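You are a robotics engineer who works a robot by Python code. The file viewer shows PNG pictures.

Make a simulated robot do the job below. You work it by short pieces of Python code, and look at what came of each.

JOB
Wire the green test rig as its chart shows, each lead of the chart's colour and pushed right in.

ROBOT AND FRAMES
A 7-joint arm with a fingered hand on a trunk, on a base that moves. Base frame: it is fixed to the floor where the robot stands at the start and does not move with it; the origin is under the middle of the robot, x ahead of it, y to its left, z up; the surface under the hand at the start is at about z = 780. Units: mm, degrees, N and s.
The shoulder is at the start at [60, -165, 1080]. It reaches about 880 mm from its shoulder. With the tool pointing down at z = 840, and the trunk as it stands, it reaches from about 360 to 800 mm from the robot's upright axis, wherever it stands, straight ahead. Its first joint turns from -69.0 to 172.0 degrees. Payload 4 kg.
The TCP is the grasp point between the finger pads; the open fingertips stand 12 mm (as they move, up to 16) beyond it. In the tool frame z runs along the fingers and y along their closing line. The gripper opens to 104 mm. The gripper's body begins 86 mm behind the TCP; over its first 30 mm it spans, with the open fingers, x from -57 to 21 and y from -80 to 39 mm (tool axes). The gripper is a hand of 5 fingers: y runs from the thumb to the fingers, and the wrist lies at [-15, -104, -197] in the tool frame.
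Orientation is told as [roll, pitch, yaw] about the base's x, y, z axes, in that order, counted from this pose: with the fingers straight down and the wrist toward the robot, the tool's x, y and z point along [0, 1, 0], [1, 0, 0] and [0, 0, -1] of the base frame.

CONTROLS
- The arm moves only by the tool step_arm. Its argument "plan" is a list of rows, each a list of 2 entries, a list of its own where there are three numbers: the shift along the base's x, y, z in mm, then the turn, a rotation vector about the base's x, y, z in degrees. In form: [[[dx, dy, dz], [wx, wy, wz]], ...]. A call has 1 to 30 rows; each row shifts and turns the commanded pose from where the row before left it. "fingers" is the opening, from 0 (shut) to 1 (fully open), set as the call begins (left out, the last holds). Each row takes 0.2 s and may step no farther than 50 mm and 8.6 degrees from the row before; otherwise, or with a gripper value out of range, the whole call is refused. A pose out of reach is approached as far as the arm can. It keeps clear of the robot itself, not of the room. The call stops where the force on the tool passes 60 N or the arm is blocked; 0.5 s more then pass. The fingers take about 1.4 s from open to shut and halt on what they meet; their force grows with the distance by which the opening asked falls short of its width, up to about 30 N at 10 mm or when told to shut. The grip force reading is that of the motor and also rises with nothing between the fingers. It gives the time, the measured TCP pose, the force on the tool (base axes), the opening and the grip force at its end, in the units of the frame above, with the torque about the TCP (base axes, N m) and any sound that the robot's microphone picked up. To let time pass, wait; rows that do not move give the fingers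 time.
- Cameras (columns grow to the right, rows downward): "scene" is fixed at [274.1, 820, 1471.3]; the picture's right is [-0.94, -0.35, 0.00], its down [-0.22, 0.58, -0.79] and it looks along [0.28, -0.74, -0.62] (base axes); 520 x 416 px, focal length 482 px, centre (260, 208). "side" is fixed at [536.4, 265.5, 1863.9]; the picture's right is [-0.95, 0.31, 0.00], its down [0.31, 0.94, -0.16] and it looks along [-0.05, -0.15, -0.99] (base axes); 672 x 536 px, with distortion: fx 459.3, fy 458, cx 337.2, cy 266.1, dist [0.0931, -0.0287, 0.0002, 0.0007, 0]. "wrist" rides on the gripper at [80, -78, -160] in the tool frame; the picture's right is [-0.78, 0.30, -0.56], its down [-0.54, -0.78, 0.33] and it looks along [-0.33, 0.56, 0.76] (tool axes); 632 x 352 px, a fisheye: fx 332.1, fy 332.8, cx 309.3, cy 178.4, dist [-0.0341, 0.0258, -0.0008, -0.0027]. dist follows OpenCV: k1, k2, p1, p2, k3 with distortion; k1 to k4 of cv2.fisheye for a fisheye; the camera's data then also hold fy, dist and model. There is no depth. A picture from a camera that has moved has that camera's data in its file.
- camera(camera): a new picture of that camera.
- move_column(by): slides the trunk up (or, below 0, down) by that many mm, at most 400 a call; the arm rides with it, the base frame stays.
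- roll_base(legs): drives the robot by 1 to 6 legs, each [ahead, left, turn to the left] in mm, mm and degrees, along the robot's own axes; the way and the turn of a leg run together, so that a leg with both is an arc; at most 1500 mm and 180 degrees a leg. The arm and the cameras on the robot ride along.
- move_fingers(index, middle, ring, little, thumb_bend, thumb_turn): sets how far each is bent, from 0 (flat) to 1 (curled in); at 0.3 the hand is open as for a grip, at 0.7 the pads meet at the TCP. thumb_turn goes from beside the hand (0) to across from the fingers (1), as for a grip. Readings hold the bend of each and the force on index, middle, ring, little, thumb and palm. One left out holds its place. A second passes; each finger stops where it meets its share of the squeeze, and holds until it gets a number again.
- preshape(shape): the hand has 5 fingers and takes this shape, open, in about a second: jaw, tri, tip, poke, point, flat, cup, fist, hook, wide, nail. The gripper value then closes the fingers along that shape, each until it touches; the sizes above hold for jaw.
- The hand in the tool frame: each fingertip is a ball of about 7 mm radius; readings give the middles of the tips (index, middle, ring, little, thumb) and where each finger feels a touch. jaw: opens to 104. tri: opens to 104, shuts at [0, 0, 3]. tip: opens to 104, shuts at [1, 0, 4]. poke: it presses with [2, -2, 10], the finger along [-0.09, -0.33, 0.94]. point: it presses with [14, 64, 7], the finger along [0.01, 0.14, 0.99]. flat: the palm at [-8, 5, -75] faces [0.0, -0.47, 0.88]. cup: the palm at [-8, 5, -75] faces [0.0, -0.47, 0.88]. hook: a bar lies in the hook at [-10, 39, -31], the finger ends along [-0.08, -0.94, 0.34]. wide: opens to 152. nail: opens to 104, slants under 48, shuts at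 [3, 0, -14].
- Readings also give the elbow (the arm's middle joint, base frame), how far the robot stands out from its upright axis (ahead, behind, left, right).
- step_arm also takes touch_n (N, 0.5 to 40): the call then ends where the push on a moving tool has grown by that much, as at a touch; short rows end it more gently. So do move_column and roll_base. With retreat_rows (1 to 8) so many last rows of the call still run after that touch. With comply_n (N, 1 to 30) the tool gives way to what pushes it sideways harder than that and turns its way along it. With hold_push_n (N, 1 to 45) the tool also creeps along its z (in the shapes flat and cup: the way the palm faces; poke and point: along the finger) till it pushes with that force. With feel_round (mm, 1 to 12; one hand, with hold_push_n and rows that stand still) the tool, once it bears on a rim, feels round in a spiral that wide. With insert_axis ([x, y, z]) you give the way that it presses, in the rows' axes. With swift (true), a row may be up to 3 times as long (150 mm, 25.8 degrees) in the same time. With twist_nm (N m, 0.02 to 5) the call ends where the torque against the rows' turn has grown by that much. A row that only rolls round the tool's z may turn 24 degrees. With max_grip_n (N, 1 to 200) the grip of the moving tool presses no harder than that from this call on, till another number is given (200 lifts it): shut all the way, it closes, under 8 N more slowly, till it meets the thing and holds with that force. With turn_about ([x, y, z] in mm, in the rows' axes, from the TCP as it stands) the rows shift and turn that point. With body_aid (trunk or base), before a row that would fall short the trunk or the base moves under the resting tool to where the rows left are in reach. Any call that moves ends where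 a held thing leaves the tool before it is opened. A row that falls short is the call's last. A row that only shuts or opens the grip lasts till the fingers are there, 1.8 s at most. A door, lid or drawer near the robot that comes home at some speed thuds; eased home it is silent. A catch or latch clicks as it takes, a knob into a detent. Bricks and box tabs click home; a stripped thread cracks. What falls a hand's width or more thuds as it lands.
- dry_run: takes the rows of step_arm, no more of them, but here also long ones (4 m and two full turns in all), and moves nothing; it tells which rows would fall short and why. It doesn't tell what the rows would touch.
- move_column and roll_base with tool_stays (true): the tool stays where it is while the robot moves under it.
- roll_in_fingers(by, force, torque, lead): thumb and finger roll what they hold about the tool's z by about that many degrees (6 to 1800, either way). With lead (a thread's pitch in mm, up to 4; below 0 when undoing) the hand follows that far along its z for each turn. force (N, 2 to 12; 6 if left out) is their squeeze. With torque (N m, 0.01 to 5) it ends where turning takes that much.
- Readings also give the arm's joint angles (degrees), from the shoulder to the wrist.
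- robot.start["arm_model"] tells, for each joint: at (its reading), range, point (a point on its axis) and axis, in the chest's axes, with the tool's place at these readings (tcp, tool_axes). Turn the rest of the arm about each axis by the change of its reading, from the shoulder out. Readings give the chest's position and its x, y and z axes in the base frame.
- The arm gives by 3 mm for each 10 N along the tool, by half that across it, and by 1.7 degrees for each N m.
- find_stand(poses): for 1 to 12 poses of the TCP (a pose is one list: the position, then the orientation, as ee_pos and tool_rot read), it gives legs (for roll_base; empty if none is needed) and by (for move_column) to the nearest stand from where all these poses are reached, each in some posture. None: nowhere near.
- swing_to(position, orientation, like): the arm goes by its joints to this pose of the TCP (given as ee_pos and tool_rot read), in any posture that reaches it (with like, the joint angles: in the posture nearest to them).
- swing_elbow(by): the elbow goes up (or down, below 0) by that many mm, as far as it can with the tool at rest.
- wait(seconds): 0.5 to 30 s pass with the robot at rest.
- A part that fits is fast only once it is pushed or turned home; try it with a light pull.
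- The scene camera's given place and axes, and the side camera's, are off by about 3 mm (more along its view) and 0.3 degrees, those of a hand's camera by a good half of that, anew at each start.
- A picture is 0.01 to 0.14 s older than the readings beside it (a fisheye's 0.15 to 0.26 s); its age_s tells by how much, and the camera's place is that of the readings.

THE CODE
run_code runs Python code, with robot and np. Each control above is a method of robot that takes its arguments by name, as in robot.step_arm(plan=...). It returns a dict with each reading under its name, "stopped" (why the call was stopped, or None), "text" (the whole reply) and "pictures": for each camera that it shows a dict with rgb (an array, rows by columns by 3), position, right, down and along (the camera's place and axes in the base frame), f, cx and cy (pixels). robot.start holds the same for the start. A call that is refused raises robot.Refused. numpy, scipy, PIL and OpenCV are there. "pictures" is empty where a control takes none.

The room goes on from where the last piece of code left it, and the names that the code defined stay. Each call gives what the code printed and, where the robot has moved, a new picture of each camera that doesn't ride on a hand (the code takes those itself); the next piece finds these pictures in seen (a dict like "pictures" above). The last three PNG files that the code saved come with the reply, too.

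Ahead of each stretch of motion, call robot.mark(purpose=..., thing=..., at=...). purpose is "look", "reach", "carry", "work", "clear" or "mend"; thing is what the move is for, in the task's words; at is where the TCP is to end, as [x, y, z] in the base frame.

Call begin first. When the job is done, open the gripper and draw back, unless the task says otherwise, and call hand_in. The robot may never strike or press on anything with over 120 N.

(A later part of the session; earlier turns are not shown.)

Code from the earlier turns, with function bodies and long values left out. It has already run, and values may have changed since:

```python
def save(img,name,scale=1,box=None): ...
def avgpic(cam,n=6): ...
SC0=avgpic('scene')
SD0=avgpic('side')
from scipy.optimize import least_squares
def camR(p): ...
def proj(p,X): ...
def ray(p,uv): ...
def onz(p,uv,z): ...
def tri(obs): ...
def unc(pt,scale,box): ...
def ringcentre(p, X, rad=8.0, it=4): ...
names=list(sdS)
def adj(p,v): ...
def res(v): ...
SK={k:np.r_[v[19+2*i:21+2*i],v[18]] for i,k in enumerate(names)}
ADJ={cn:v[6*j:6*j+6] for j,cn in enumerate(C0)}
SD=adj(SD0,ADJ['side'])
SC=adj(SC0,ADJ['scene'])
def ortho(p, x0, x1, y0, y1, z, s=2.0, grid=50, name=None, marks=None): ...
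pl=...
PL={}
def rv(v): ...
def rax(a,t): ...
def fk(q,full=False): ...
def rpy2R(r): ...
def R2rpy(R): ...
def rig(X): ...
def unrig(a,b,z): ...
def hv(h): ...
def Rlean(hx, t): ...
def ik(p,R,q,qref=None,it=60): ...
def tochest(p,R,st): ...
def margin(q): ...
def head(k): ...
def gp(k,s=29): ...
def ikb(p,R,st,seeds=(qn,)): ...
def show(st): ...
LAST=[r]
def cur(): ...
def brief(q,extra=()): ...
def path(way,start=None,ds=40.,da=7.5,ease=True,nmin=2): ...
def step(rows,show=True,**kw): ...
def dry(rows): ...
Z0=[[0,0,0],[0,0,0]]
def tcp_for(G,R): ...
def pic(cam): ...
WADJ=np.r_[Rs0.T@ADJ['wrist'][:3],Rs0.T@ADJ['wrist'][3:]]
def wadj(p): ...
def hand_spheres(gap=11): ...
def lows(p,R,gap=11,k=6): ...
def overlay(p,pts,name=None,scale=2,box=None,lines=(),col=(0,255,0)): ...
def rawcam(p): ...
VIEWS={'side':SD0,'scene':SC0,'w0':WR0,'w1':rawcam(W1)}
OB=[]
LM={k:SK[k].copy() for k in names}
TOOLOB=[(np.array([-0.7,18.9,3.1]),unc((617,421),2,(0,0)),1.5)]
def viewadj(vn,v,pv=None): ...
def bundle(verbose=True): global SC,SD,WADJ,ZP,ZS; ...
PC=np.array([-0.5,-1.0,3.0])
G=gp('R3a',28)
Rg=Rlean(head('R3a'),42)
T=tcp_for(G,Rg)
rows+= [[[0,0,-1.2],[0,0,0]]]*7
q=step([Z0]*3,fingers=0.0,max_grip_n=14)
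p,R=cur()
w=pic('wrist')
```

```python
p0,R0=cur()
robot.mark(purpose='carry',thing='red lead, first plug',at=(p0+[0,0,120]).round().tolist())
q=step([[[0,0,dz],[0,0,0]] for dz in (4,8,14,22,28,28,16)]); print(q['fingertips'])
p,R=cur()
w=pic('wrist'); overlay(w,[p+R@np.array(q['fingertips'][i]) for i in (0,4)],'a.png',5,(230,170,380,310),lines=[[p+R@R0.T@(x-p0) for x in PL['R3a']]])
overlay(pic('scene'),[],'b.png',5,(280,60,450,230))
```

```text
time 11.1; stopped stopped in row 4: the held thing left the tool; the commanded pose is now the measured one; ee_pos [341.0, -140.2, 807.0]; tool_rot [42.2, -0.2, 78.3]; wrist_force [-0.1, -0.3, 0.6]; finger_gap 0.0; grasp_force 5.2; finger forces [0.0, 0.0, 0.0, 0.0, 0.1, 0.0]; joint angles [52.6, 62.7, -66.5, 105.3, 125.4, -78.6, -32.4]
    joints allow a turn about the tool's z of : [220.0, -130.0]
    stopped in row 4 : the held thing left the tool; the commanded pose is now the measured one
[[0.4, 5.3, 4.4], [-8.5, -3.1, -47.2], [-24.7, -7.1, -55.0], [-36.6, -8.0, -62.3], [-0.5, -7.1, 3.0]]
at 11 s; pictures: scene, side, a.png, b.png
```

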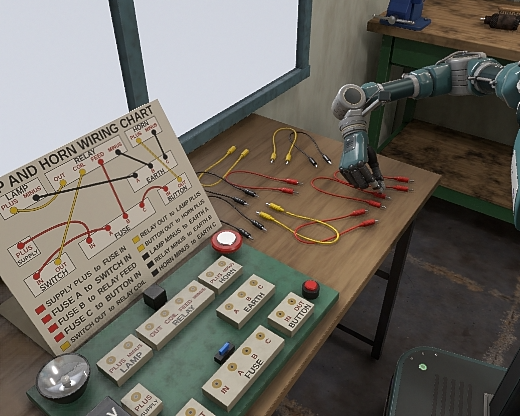

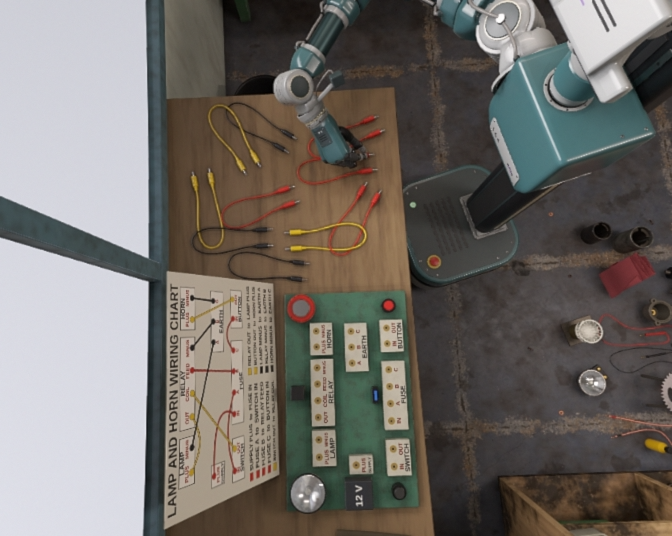

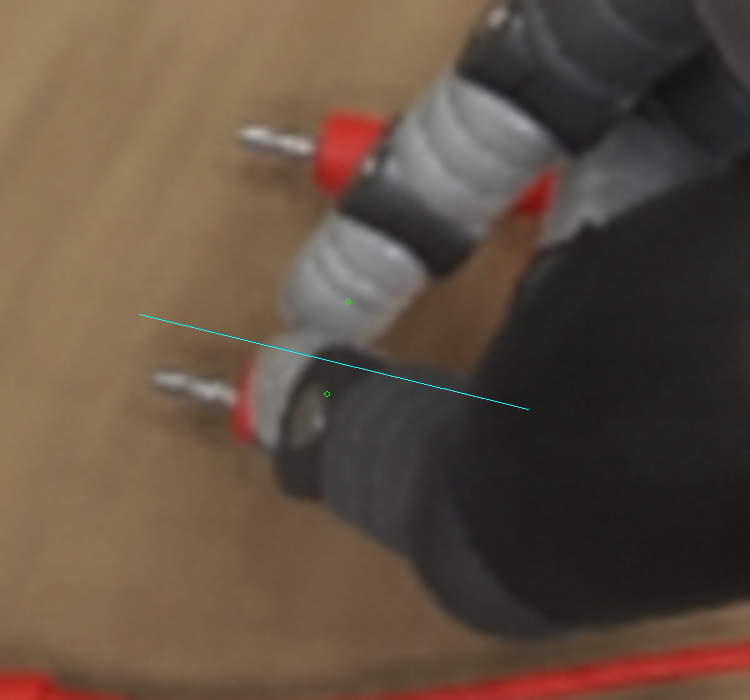

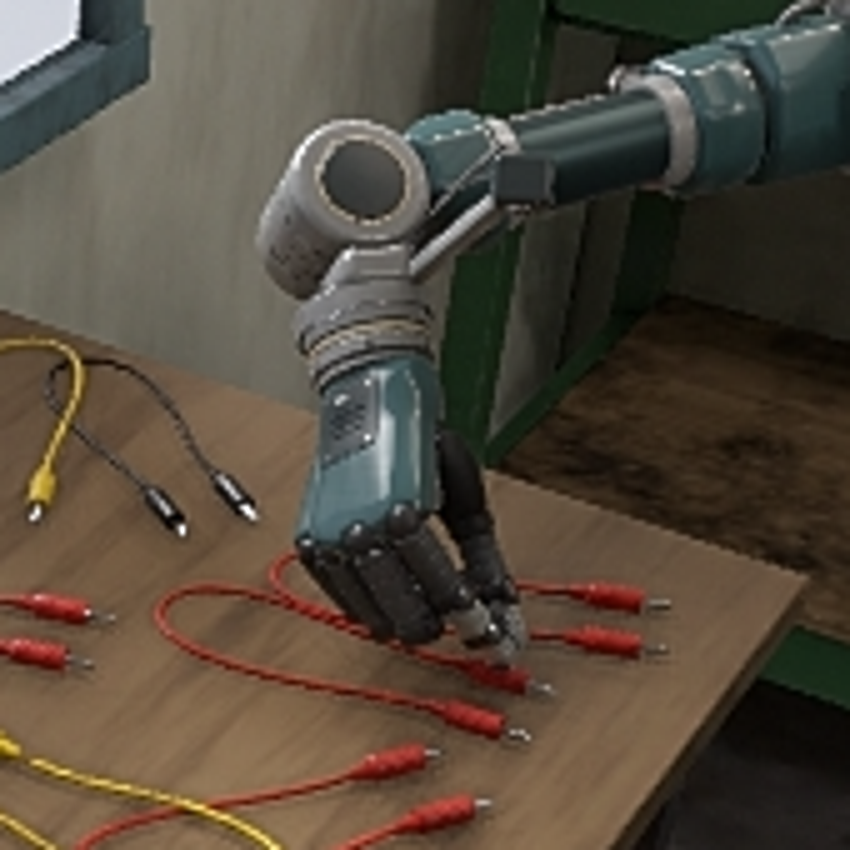

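```python
import inspect
ZP_FIX=786.0
def bundle(verbose=True):
    global WADJ,SD,SC,ZS,ZP
    lms=list(LM); wv=[k for k in VIEWS if k[0]=='w']; o=20+2*len(lms)
    def unpack(v): return {k:np.r_[v[20+2*i:22+2*i],v[18] if k in names else v[19]] for i,k in enumerate(lms)}
    def f(v):
        P=unpack(v); r_=list(v[:18]/np.r_[[2.5]*3,[.25]*3,[2.5]*3,[.25]*3,[1.5]*3,[.15]*3])+[(v[19]-ZP_FIX)/0.4]
        if 'ZS_FIX' in globals(): r_.append((v[18]-ZS_FIX)/0.4)
        for vn in VIEWS:
            pv=None
            if vn in wv: j=wv.index(vn); pv=v[o+6*j:o+6*j+6]; r_+=list(pv/np.r_[[.5]*3,[.12]*3])
            c=viewadj(vn,v,pv); ob=[x for x in OB if x[0]==vn]
            if ob: r_+=list(((proj(c,[P[x[1]] for x in ob])-[x[2] for x in ob])/np.array([x[3] for x in ob])[:,None]).ravel())
        c=viewadj('w1',v); p,R=VIEWS['w1']['tool']
        for X,u,s in TOOLOB: r_+=list((proj(c,p+R@X)[0]-u)/s)
        return np.array(r_)
    v0=np.r_[np.zeros(18),819,786,np.concatenate([LM[k][:2] for k in lms]),np.zeros(6*len(wv))]
    so=least_squares(f,v0); v=so.x; P=unpack(v); LM.update(P)
    for k in names: SK[k]=P[k]
    ADJ['side']=v[:6]; ADJ['scene']=v[6:12]; WADJ=v[12:18]; SD=adj(SD0,v[:6]); SC=adj(SC0,v[6:12]); ZS=v[18]; ZP=v[19]
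    if verbose: print(v[:18].reshape(3,6),'zs',v[18],'zp',v[19],'rms',np.sqrt(np.mean(so.fun**2))); print(v[o:].reshape(-1,6))
bundle()
for k,(a,b) in pl.items(): PL[k]=(onz(SD,unc(a,5.5,(175,85)),786)[0],onz(SD,unc(b,5.5,(175,85)),786)[0])
w=pic('wrist')
print(PL['R3a'],onz(w,unc((150,379),5,(230,170)),786))
def avgw(n=4):
    ps=[robot.camera(camera='wrist')['pictures']['wrist'] for i in range(n)]
    p=dict(ps[-1]); p['rgb']=np.mean([q['rgb'].astype(float) for q in ps],0).round().astype(np.uint8); return wadj(p)
w=avgw()
ortho(w,240,380,-210,-70,786,6,grid=10,name='a.png')
overlay(w,[],'b.png',7,(260,150,380,300))
```

```text
[[ 0.55  1.83  0.7  -0.02 -0.06  0.05]
 [ 2.61  0.45 -2.7   0.22 -0.07  0.13]
 [-1.27 -0.02 -1.08 -0.01 -0.   -0.06]] zs 819.4666204556846 zp 785.7700865694211 rms 0.36988093148632256
[[-0.1  -0.45  0.4  -0.09 -0.03 -0.05]
 [-0.03  0.36  0.04  0.09  0.02  0.04]]
(array([ 310.26, -134.37,  786.  ]), array([ 359.67, -144.46,  786.  ])) [[ 310.2  -137.13  786.  ]]
at 11 s; pictures: a.png, b.png
```

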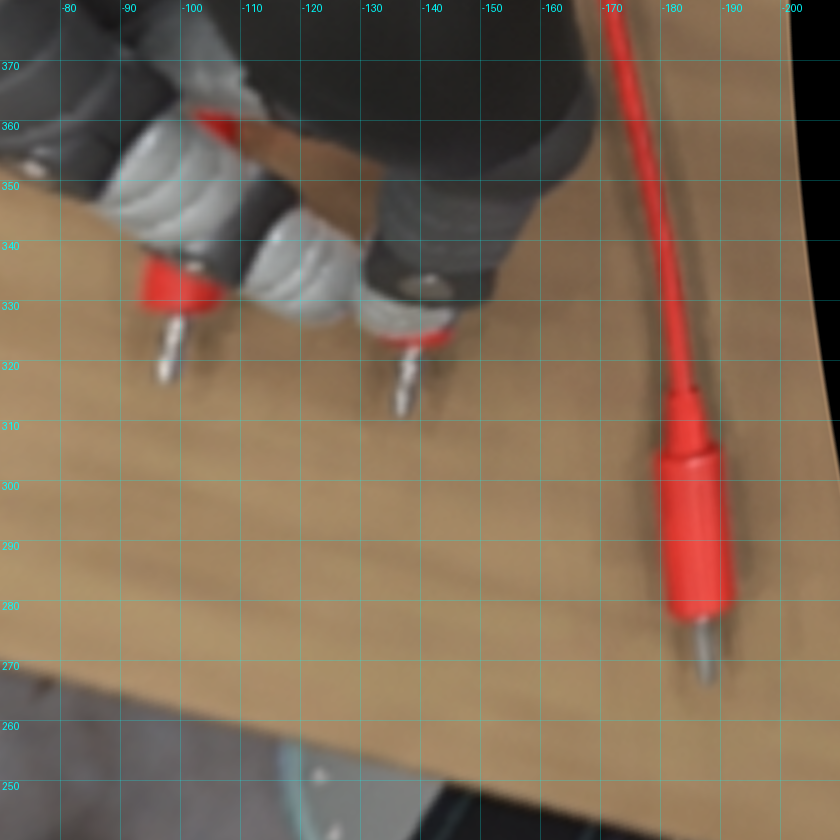

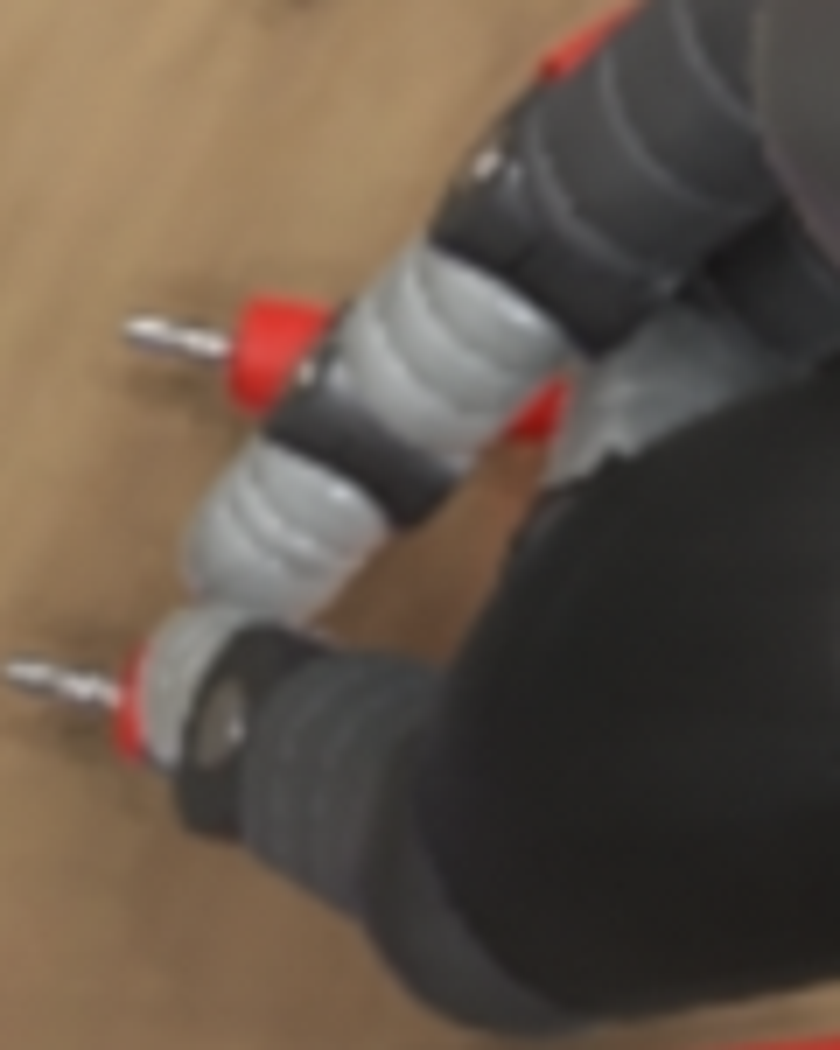

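```python
def Rgrasp(h,a,rho): return rax(hv(h),np.radians(rho))@Rlean(h,a)
PC=np.array([0.3,-1.0,3.3])
tip=np.array([310.3,-136.8,786]); h=170.5
G=tip-26*hv(h); G[2]=788; Rg=Rgrasp(h,38,9); T=tcp_for(G,Rg)
print(lows(T,Rg,18))
robot.mark(purpose='mend',thing='red lead, first plug: grip again',at=T.round().tolist())
rows,_=path([(T+[0,0,11],Rg),(T+[0,0,5],Rg)],ds=7,da=4)
q=step(rows,fingers=0.18)
q=step([[[0,0,-0.9],[0,0,0]]]*10,touch_n=6); print(q['fingertips'])
p,R=cur()
def wz(q):
    p=np.array(q['ee_pos']); R=rpy2R(q['tool_rot'])
    print('tips',[(p+R@np.array(q['fingertips'][i])).round(1) for i in (0,4)],'touch',[(i,(p+R@np.array(t)).round(1)) for i,t in enumerate(q.get('touch') or []) if t is not None])
wz(q)
w=pic('wrist'); overlay(w,[p+R@np.array(q['fingertips'][i]) for i in (0,4)],'a.png',5,(230,170,380,310))
```

```text
[('itip', np.float64(778.2)), ('ttip', np.float64(783.4)), ('lPIP', np.float64(785.9)), ('iDIP', np.float64(786.8)), ('rPIP', np.float64(788.1)), ('lDIP', np.float64(791.1))]
time 12.5; stopped None; ee_pos [335.9, -140.7, 795.6]; tool_rot [37.7, 9.1, 80.8]; wrist_force [0.0, 0.3, 0.3]; finger_gap 18.7; grasp_force 0.1; finger forces [0.1, 0.1, 0.0, 0.0, 0.1, 0.0]; joint angles [56.0, 60.6, -68.9, 108.7, 115.5, -80.5, -24.5]
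    joints allow a turn about the tool's z of : [210.0, -140.0]
time 14.4; stopped stopped in row 7: the force on the tool changed by as much as was asked; the commanded pose now lies on the row's line, as far along as the tool got; ee_pos [337.4, -140.4, 795.1]; tool_rot [37.8, 9.0, 80.8]; wrist_force [-1.2, 0.0, 3.0]; finger_gap 18.3; grasp_force 0.2; finger forces [2.6, 0.1, 0.1, 0.1, 0.1, 0.0]; joint angles [55.9, 60.4, -68.8, 108.3, 115.6, -80.6, -24.9]
    touch : [[-4.6, 17.0, 11.0], None, None, None, None]
    joints allow a turn about the tool's z of : [210.0, -140.0]
    stopped in row 7 : the force on the tool changed by as much as was asked; the commanded pose now lies on the row's line, as far along as the tool got
[[0.4, 15.1, 4.1], [-7.7, -3.0, -47.4], [-25.2, -7.4, -56.2], [-36.6, -8.0, -62.3], [-0.4, -16.6, 2.9]]
tips [array([ 336.9, -125.7,  789.8]), array([ 333.3, -156.7,  795.2])] touch [(0, array([ 336.7, -125.1,  781.1]))]
at 14 s; pictures: scene, side, a.png
```

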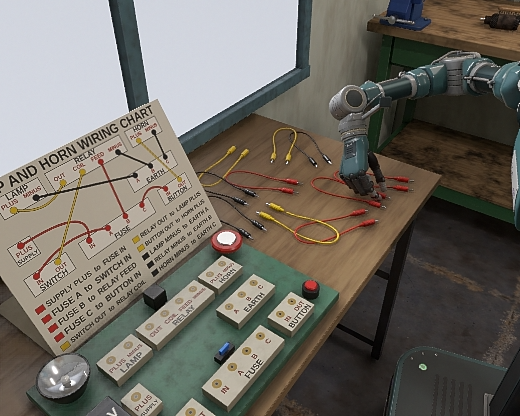

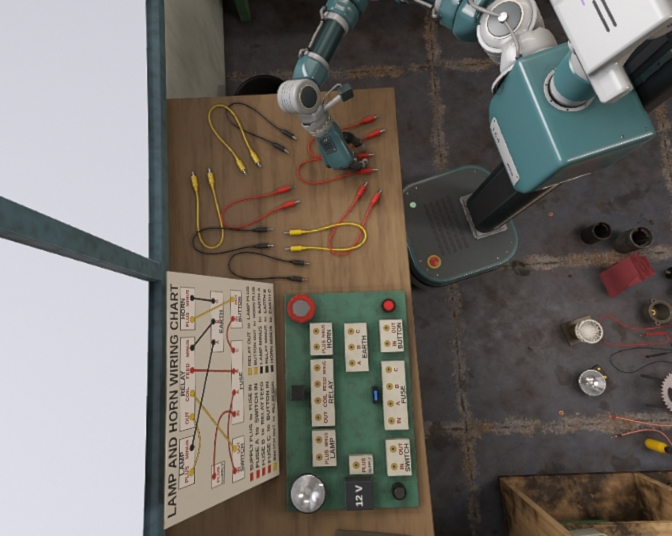

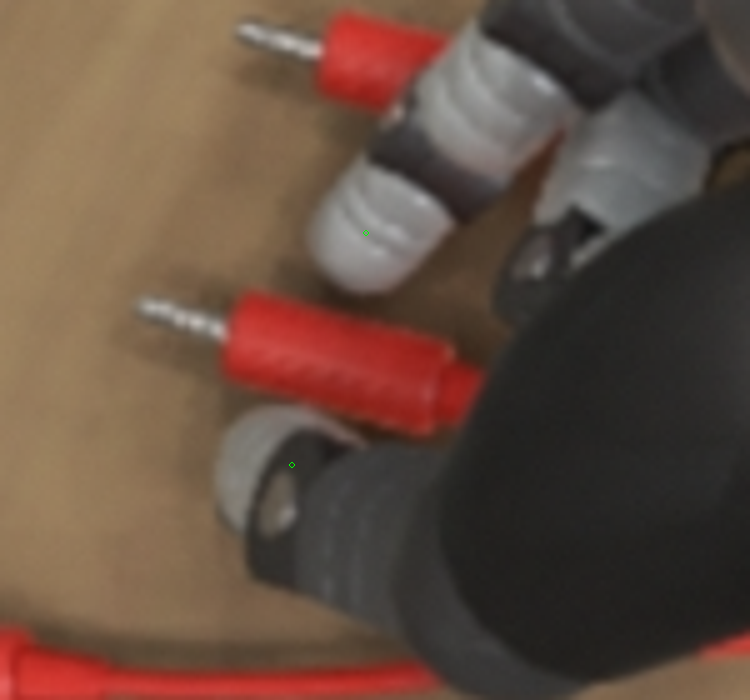

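```python
G=tip-27*hv(h); G[2]=787.3; Rg=Rgrasp(h,0,0); T=tcp_for(G,Rg)
robot.mark(purpose='mend',thing='red lead, first plug: grip with upright fingers',at=T.round().tolist())
Rm=Rgrasp(h,25,5)
rows,_=path([(tcp_for(G,Rm)+[0,0,7],Rm),(T+[0,0,3.5],Rg)],da=7)
dry(rows)
q=step(rows)
q=step([[[0,0,-0.9],[0,0,0]]]*10,touch_n=6); print(q['fingertips']); wz(q)
p,R=cur()
w=pic('wrist'); overlay(w,[p+R@np.array(q['fingertips'][i]) for i in (0,4)],'a.png',5,(230,170,380,310))
```

```text
DRY: every row is in reach
fingertips at the last pose, as now bent (base frame): [[340.0, -124.0, 788.0], [345.0, -144.0, 839.0], [361.0, -151.0, 848.0], [371.0, -154.0, 854.0], [334.0, -157.0, 789.0]]
time 16.3; stopped None; ee_pos [337.0, -141.0, 792.2]; tool_rot [0.2, 0.0, 80.2]; wrist_force [-0.7, 1.6, 2.5]; finger_gap 19.0; grasp_force 0.0; finger forces [3.1, 0.0, 0.1, 0.1, 0.1, 0.0]; joint angles [48.6, 77.1, -64.7, 133.4, 92.1, -52.2, -32.4]
    touch : [[3.1, 19.7, 11.9], None, None, None, None]
    joints allow a turn about the tool's z of : [30.0, -190.0]
time 17.9; stopped stopped in row 6: the force on the tool changed by as much as was asked; the commanded pose now lies on the row's line, as far along as the tool got; ee_pos [337.6, -140.8, 792.3]; tool_rot [-0.2, -0.4, 80.1]; wrist_force [-0.3, -0.3, 2.3]; finger_gap 18.7; grasp_force 0.1; finger forces [1.3, 0.0, 0.0, 0.2, 0.7, 0.0]; joint angles [48.3, 77.3, -64.6, 133.3, 92.3, -51.7, -32.9]
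    touch : [[2.8, 17.6, 12.4], None, None, None, [4.0, -20.3, 11.9]]
    joints allow a turn about the tool's z of : [30.0, -190.0]
    stopped in row 6 : the force on the tool changed by as much as was asked; the commanded pose now lies on the row's line, as far along as the tool got
[[0.4, 16.8, 4.1], [-7.7, -3.0, -47.4], [-25.2, -7.4, -56.2], [-36.6, -8.0, -62.3], [-0.4, -16.6, 2.9]]
tips [array([ 340.1, -124.2,  788.3]), array([ 335.2, -157.2,  789.3])] touch [(0, array([ 337.9, -122.9,  780. ])), (4, array([ 330.2, -160. ,  780.2]))]
at 18 s; pictures: scene, side, a.png
```

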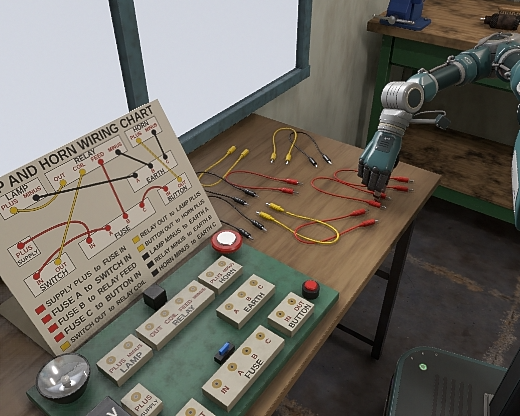

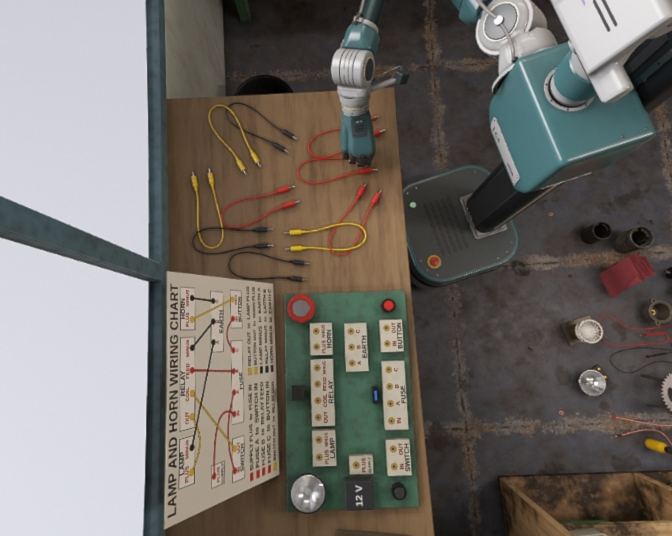

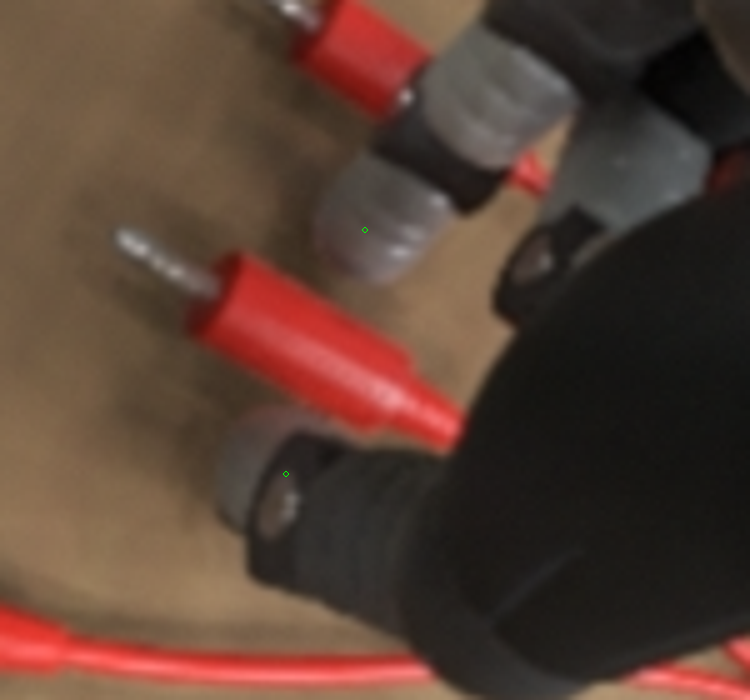

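```python
q=step([[[0,0,-0.5],[0,0,0]]]+[Z0]*2,fingers=0.0,max_grip_n=14); print(q['fingertips'],q['bend']); wz(q)
p,R=cur()
w=pic('wrist'); overlay(w,[p+R@np.array(q['fingertips'][i]) for i in (0,4)],'a.png',5,(230,170,380,310))
```

```text
time 19.0; stopped None; ee_pos [337.1, -140.7, 792.7]; tool_rot [0.4, 0.0, 80.1]; wrist_force [0.1, 0.6, 2.7]; finger_gap 6.9; grasp_force 13.7; finger forces [12.5, 0.1, 0.0, 0.0, 12.2, 0.0]; joint angles [48.5, 77.2, -64.6, 133.2, 92.4, -52.4, -32.6]
    mean force : [0.11, 1.44, 3.24]
    touch : [[1.1, 5.4, 4.8], None, None, None, [0.6, -6.4, 3.9]]
    joints allow a turn about the tool's z of : [30.0, -190.0]
[[0.8, 9.0, 4.4], [-8.2, -3.5, -49.3], [-25.4, -7.0, -58.0], [-34.9, -7.8, -64.2], [-0.5, -11.4, 3.4]] [0.68, 0.95, 0.97, 0.98, 0.67, 1.0]
tips [array([ 337.8, -131.7,  788.3]), array([ 335.6, -152. ,  789.3])] touch [(0, array([ 336.9, -135.2,  787.9])), (4, array([ 335.4, -146.9,  788.8]))]
at 19 s; pictures: scene, side, a.png
```

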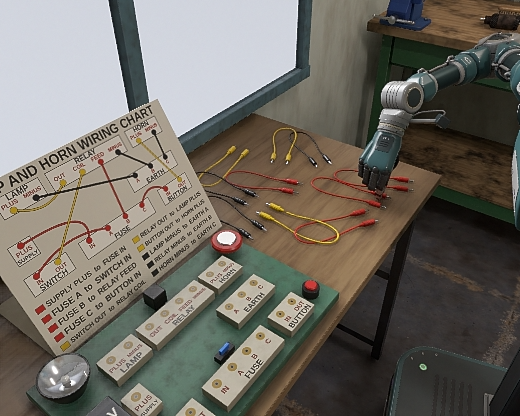

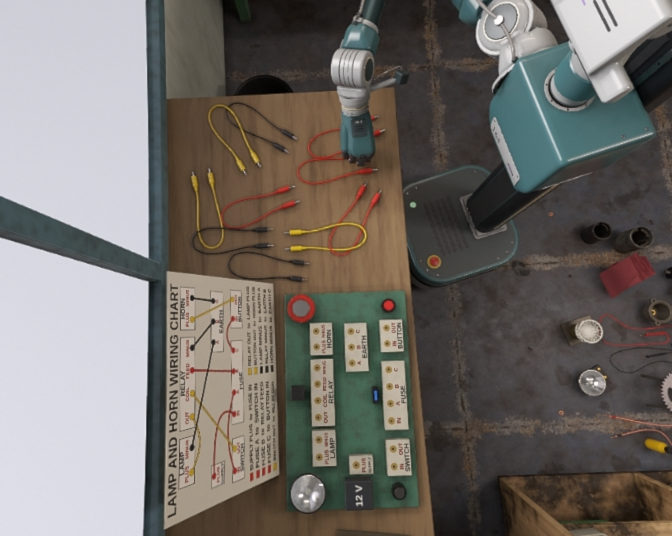

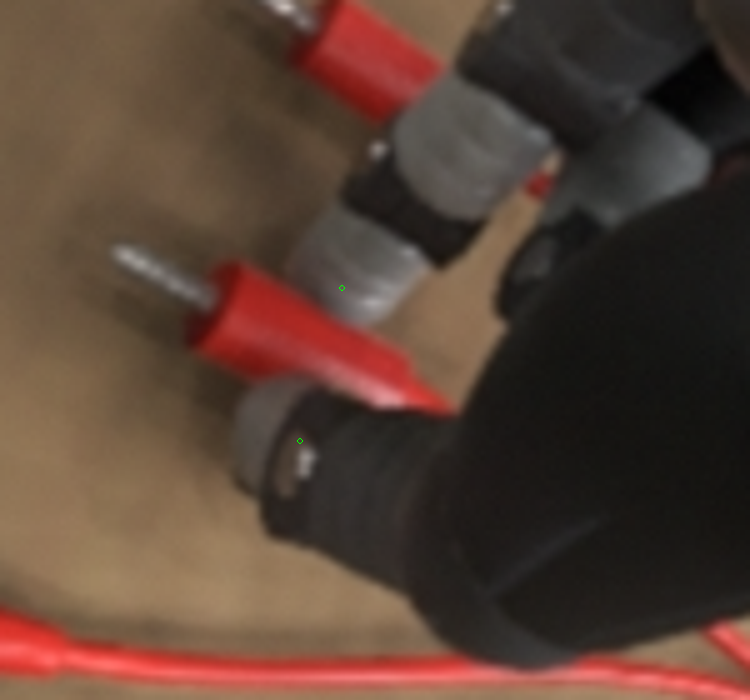

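```python
def rows_about(C_tool,shifts,turns,start=None):
    # rows that shift and turn the tool point C_tool
    p,R=start if start is not None else cur(); C=p+R@C_tool; rows=[]
    for s,t in zip(shifts,turns):
        C=C+s; R2=rv(t)@R; p2=C-R2@C_tool; rows.append([(p2-p).round(3).tolist(),np.round(t,3).tolist()]); p,R=p2,R2
    return rows
p,R=cur(); yax=R[:,1]; CT=np.array([0.6,-0.8,4.3])
# lean: tool z toward tool +x is a turn about tool +y
ang=np.array([3,6,7,7,7,7,5.]); rows=rows_about(CT,[np.array([0,0,d]) for d in (1.0,.6,.4,.3,.2,.1,0)],[yax*x for x in ang])
robot.mark(purpose='work',thing='red lead, first plug: lean it in the pinch',at=p.round().tolist())
q=step(rows,touch_n=10); print(q['fingertips']); wz(q)
p,R=cur()
w=pic('wrist'); overlay(w,[p+R@np.array(q['fingertips'][i]) for i in (0,4)],'a.png',5,(230,170,380,310),lines=[[tip,tip-48*hv(h)]])
```

```text
time 20.9; stopped None; ee_pos [340.6, -139.0, 793.9]; tool_rot [42.0, -0.2, 80.1]; wrist_force [1.6, -0.5, 7.0]; finger_gap 0.9; grasp_force 0.1; finger forces [11.3, 0.0, 0.0, 0.0, 0.1, 0.0]; joint angles [50.4, 60.8, -65.0, 103.7, 123.7, -80.1, -33.8]
    touch : [[-0.6, -8.9, -1.5], None, None, None, None]
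    joints allow a turn about the tool's z of : [220.0, -130.0]
[[5.3, -10.9, -2.7], [-8.2, -2.7, -58.0], [-24.7, -5.5, -65.7], [-36.0, -6.1, -70.3], [-5.7, 3.5, -3.4]]
tips [array([ 336.6, -149.4,  799.4]), array([ 347.6, -136.7,  792.6])] touch [(0, array([ 340.5, -148. ,  794.6]))]
at 21 s; pictures: scene, side, a.png
```

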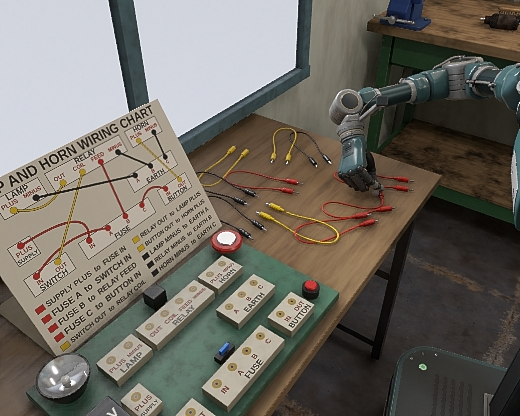

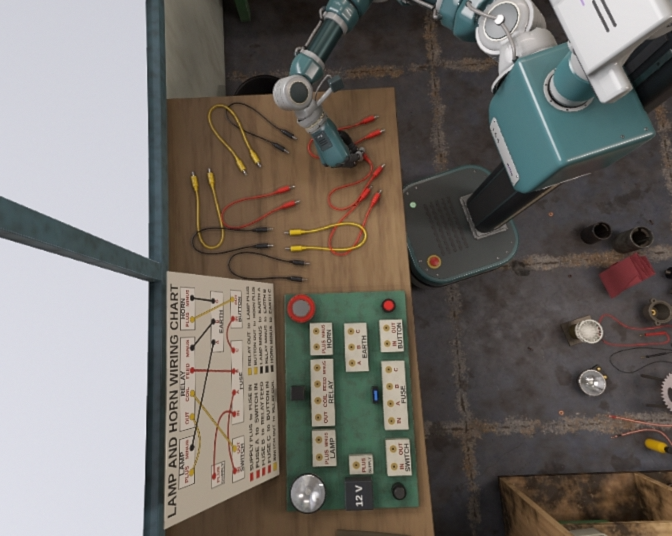

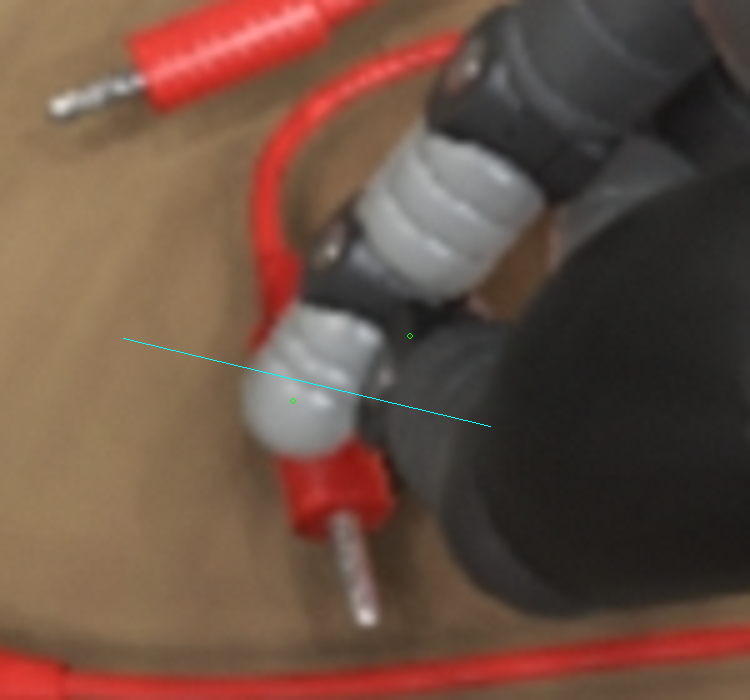

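```python
p,R=cur()
robot.mark(purpose='mend',thing='red lead: let go of the spun plug',at=(p+[0,0,40]).round().tolist())
q=step([[[0,0,dz],[0,0,0]] for dz in (6,12,14,8)],fingers=0.2); print(q['fingertips'])
w=avgw()
overlay(w,[],'a.png',2)
ortho(pic('scene'),250,500,-260,40,786,3,grid=20,name='b.png')
```

```text
time 22.3; stopped None; ee_pos [340.6, -140.2, 832.3]; tool_rot [41.9, -0.3, 80.2]; wrist_force [-0.1, 0.7, 0.1]; finger_gap 24.1; grasp_force 0.0; finger forces [0.1, 0.0, 0.1, 0.1, 0.0, 0.0]; joint angles [54.3, 62.3, -64.2, 106.1, 126.4, -81.8, -30.3]
    joints allow a turn about the tool's z of : [220.0, -130.0]
[[0.2, 18.0, 4.4], [-8.1, -3.2, -46.8], [-24.7, -6.9, -54.8], [-36.3, -8.2, -61.9], [0.6, -17.4, 2.7]]
at 22 s; pictures: scene, side, a.png, b.png
```

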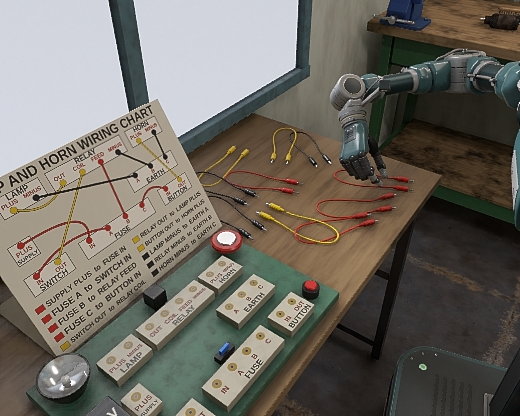

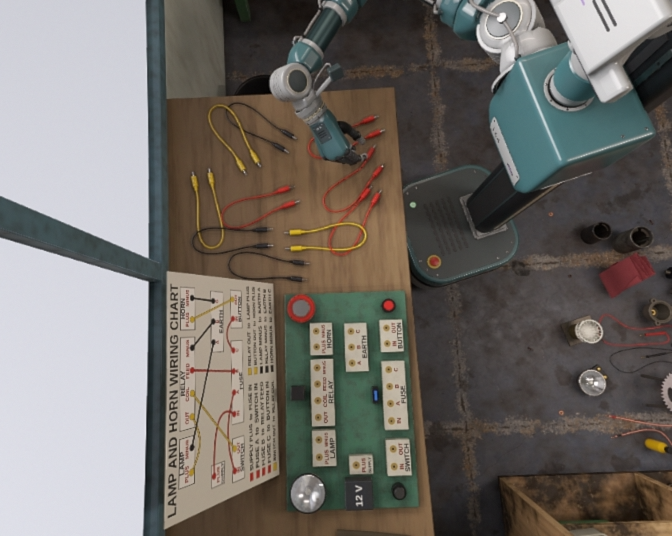

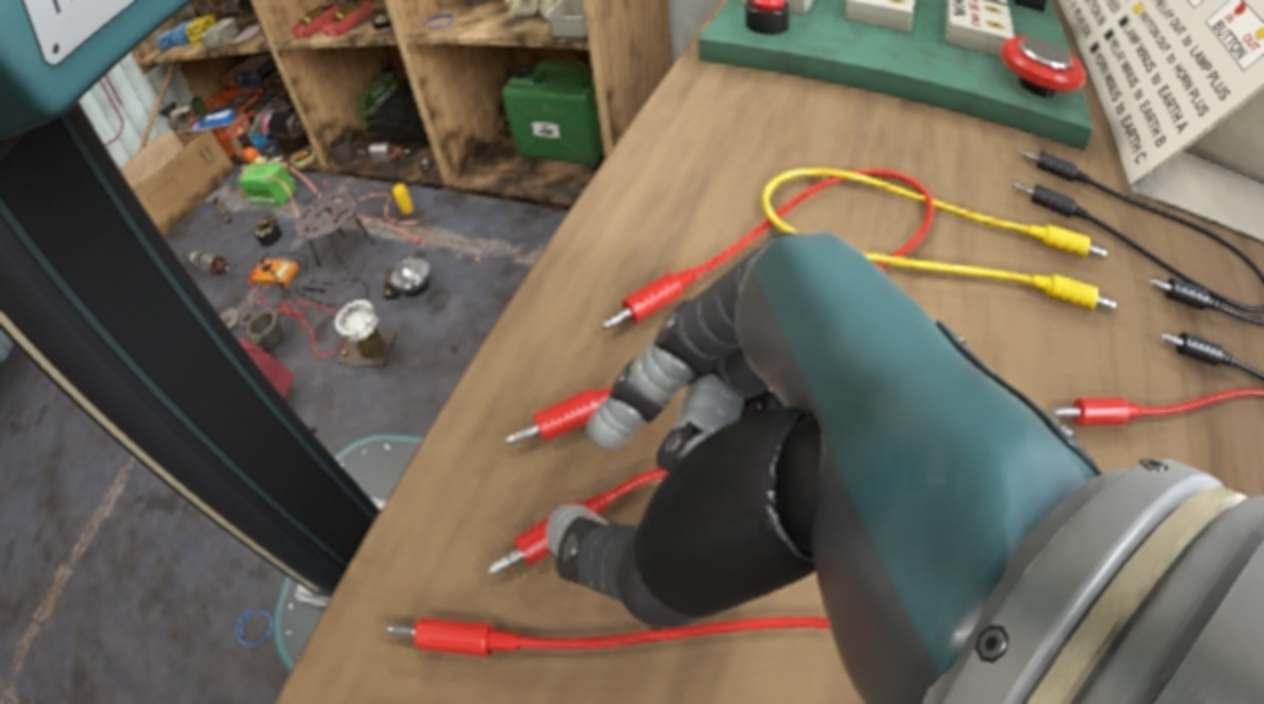

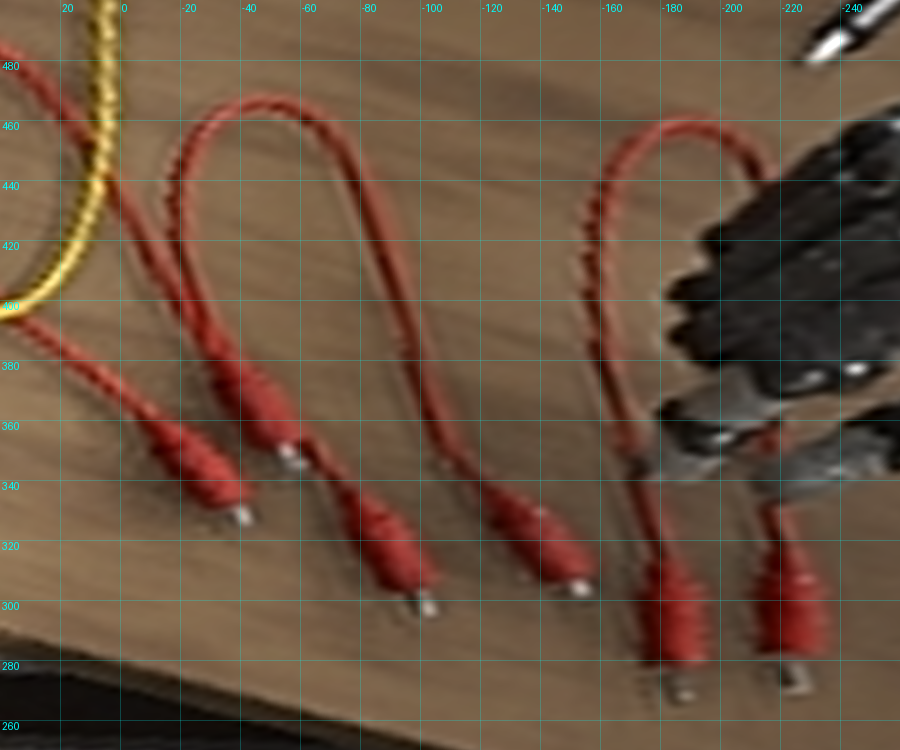

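```python
def lying(w,a,b,scale,box,z=785.8):
    A=onz(w,unc(a,scale,box),z)[0]; B=onz(w,unc(b,scale,box),z)[0]; hh=np.degrees(np.arctan2(*(A-B)[[1,0]]))
    print('tip',A,'len',round(np.linalg.norm(A-B),1),'heading',round(hh,1)); return A,hh
tip,h=lying(w,(387,630),(520,642),2,(0,0)); print(PL['R4b'])
G=tip-26*hv(h); G[2]=788.6; Rg=Rgrasp(h,0,1.5); T=tcp_for(G,Rg)
rows,_=path([(T+[0,0,22],Rgrasp(h,8,1.5)),(T+[0,0,3],Rg)],ds=14)
dry(rows+rows_about(CT,[np.zeros(3)]*6,[Rg[:,1]*7]*6,start=(T+[0,0,3],Rg)))
```

```text
tip [ 263.24 -188.55  785.8 ] len 49.8 heading -174.6
(array([ 264.14, -186.33,  786.  ]), array([ 317.17, -183.73,  786.  ]))
DRY: every row is in reach
fingertips at the last pose, as now bent (base frame): [[287.0, -168.0, 790.0], [329.0, -184.0, 823.0], [347.0, -186.0, 818.0], [360.0, -186.0, 816.0], [292.0, -203.0, 793.0]]
at 22 s; pictures: scene, side
```

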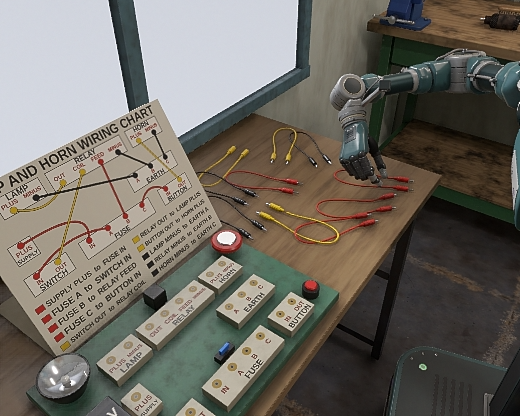

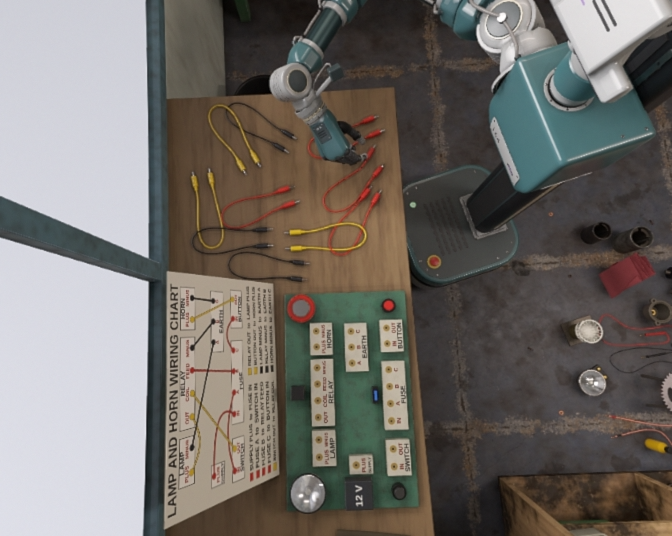

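```python
Rg=Rgrasp(h,0,0); T=tcp_for(G,Rg)
robot.mark(purpose='reach',thing='red lead, first plug',at=T.round().tolist())
rows,_=path([(T+[0,0,22],Rgrasp(h,8,0)),(T+[0,0,3],Rg)],ds=14)
q=step(rows)
q=step([[[0,0,-1.0],[0,0,0]]]*8,touch_n=4); wz(q)
p,R=cur(); w=pic('wrist'); overlay(w,[p+R@np.array(q['fingertips'][i]) for i in (0,4)],'a.png',4,(230,170,380,310),lines=[[tip,tip-48*hv(h)]])
q=step([[[0,0,-0.4],[0,0,0]]]+[Z0]*2,fingers=0.0,max_grip_n=5.5); print(q['fingertips']); wz(q)
p,R=cur(); w=pic('wrist'); overlay(w,[p+R@np.array(q['fingertips'][i]) for i in (0,4)],'b.png',4,(230,170,380,310),lines=[[tip,tip-48*hv(h)]])
```

```text
time 24.5; stopped None; ee_pos [287.8, -185.1, 795.1]; tool_rot [0.0, 0.4, 95.3]; wrist_force [0.4, 0.4, 0.4]; finger_gap 24.1; grasp_force 0.0; finger forces [0.0, 0.0, 0.0, 0.1, 0.0, 0.1]; joint angles [43.7, 87.3, -62.2, 134.7, 107.2, -56.1, -59.8]
    joints allow a turn about the tool's z of : [30.0, -170.0]
time 26.5; stopped stopped in row 7: the force on the tool changed by as much as was asked; the commanded pose now lies on the row's line, as far along as the tool got; ee_pos [290.6, -185.5, 792.8]; tool_rot [0.2, 0.1, 95.3]; wrist_force [0.0, -0.7, 2.7]; finger_gap 20.2; grasp_force 0.1; finger forces [3.1, 0.0, 0.0, 0.0, 0.0, 0.1]; joint angles [43.4, 87.1, -62.3, 134.2, 107.2, -55.9, -60.2]
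    touch : [[3.2, 19.4, 14.1], None, None, None, None]
    joints allow a turn about the tool's z of : [30.0, -170.0]
    stopped in row 7 : the force on the tool changed by as much as was asked; the commanded pose now lies on the row's line, as far along as the tool got
tips [array([ 288.9, -168. ,  788.8]), array([ 292.4, -203.8,  789.9])] touch [(0, array([ 285.6, -166.5,  778.7]))]
time 28.0; stopped None; ee_pos [290.3, -185.2, 793.1]; tool_rot [0.1, 0.1, 95.3]; wrist_force [0.3, 0.8, 5.2]; finger_gap 3.5; grasp_force 5.9; finger forces [10.4, 0.0, 0.1, 0.0, 5.5, 0.1]; joint angles [43.4, 87.3, -62.3, 134.4, 107.2, -55.7, -60.3]
    mean force : [0.89, 0.93, 4.45]
    touch : [[1.9, 8.7, 9.2], None, None, None, [0.7, -6.5, 4.5]]
    joints allow a turn about the tool's z of : [30.0, -170.0]
[[0.2, 9.5, 5.0], [-8.1, -2.8, -53.0], [-24.2, -6.0, -60.6], [-35.7, -6.9, -66.3], [-0.5, -11.1, 2.7]]
tips [array([ 289.2, -175.8,  788.1]), array([ 291.8, -196.2,  790.4])] touch [(0, array([ 287.6, -176.7,  783.9])), (4, array([ 290.2, -191.7,  788.6]))]
at 28 s; pictures: scene, side, a.png, b.png
```

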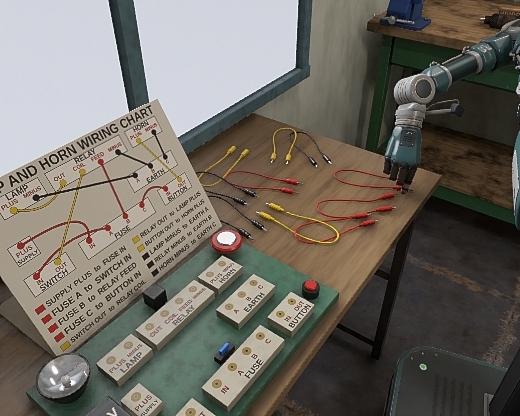

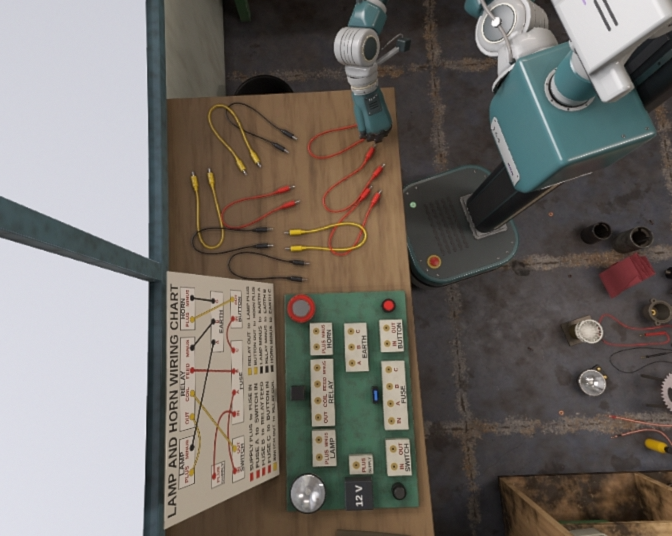

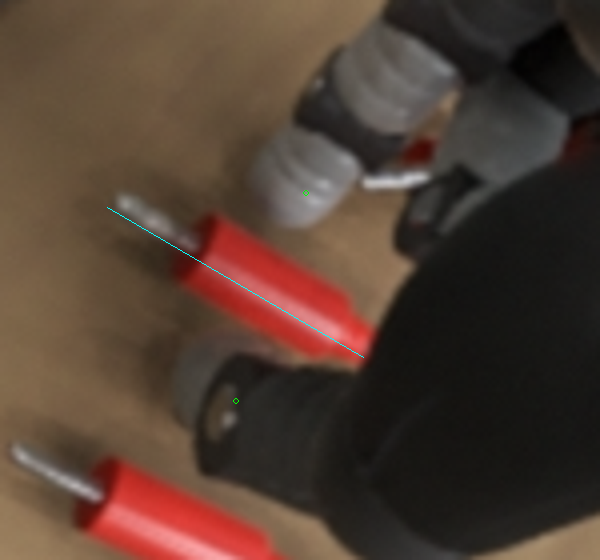

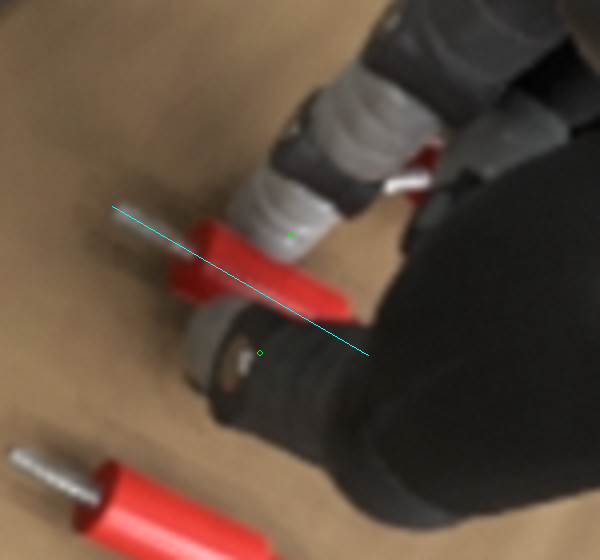

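```python
p,R=cur(); yax=R[:,1]; CT=np.array([0.3,-0.8,4.3])
rows=rows_about(CT,[np.array([0,0,d]) for d in (1.6,1.0,.3,.1,0,0)],[yax*x for x in (0,2,4,6,6,4.)])
robot.mark(purpose='work',thing='red lead, first plug: lean it in the pinch',at=p.round().tolist())
q=step(rows+[Z0]*2,touch_n=8); print(q['fingertips']); wz(q)
def wl(name='a.png',lines=(),scale=4,box=(230,170,380,310),pts=()):
    global w
    p,R=cur(); w=avgw(3); overlay(w,[p+R@np.array(LAST[0]['fingertips'][i]) for i in (0,4)]+list(pts),name,scale,box,lines=lines)
wl(lines=[[tip,tip-48*hv(h)]])
```

```text
time 29.7; stopped None; ee_pos [290.7, -185.3, 797.5]; tool_rot [22.2, 0.1, 95.3]; wrist_force [0.0, 0.4, 4.6]; finger_gap 3.9; grasp_force 4.7; finger forces [3.1, 0.0, 0.0, 0.0, 3.9, 0.1]; joint angles [47.1, 74.1, -61.6, 120.7, 115.9, -77.2, -50.2]
    mean force : [0.32, -0.3, 4.12]
    touch : [[-0.1, 1.2, 7.0], None, None, None, [-0.5, -4.9, 6.6]]
    joints allow a turn about the tool's z of : [70.0, -150.0]
[[2.4, 3.6, 2.9], [-8.5, -3.0, -57.4], [-24.8, -4.8, -64.5], [-37.0, -5.8, -69.0], [1.1, -8.4, 2.2]]
tips [array([ 287.1, -182. ,  795.7]), array([ 289.6, -193.8,  795.9])] touch [(0, array([ 288. , -184.4,  791. ])), (4, array([ 289.1, -190.4,  791.2]))]
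at 30 s; pictures: scene, side, a.png
```

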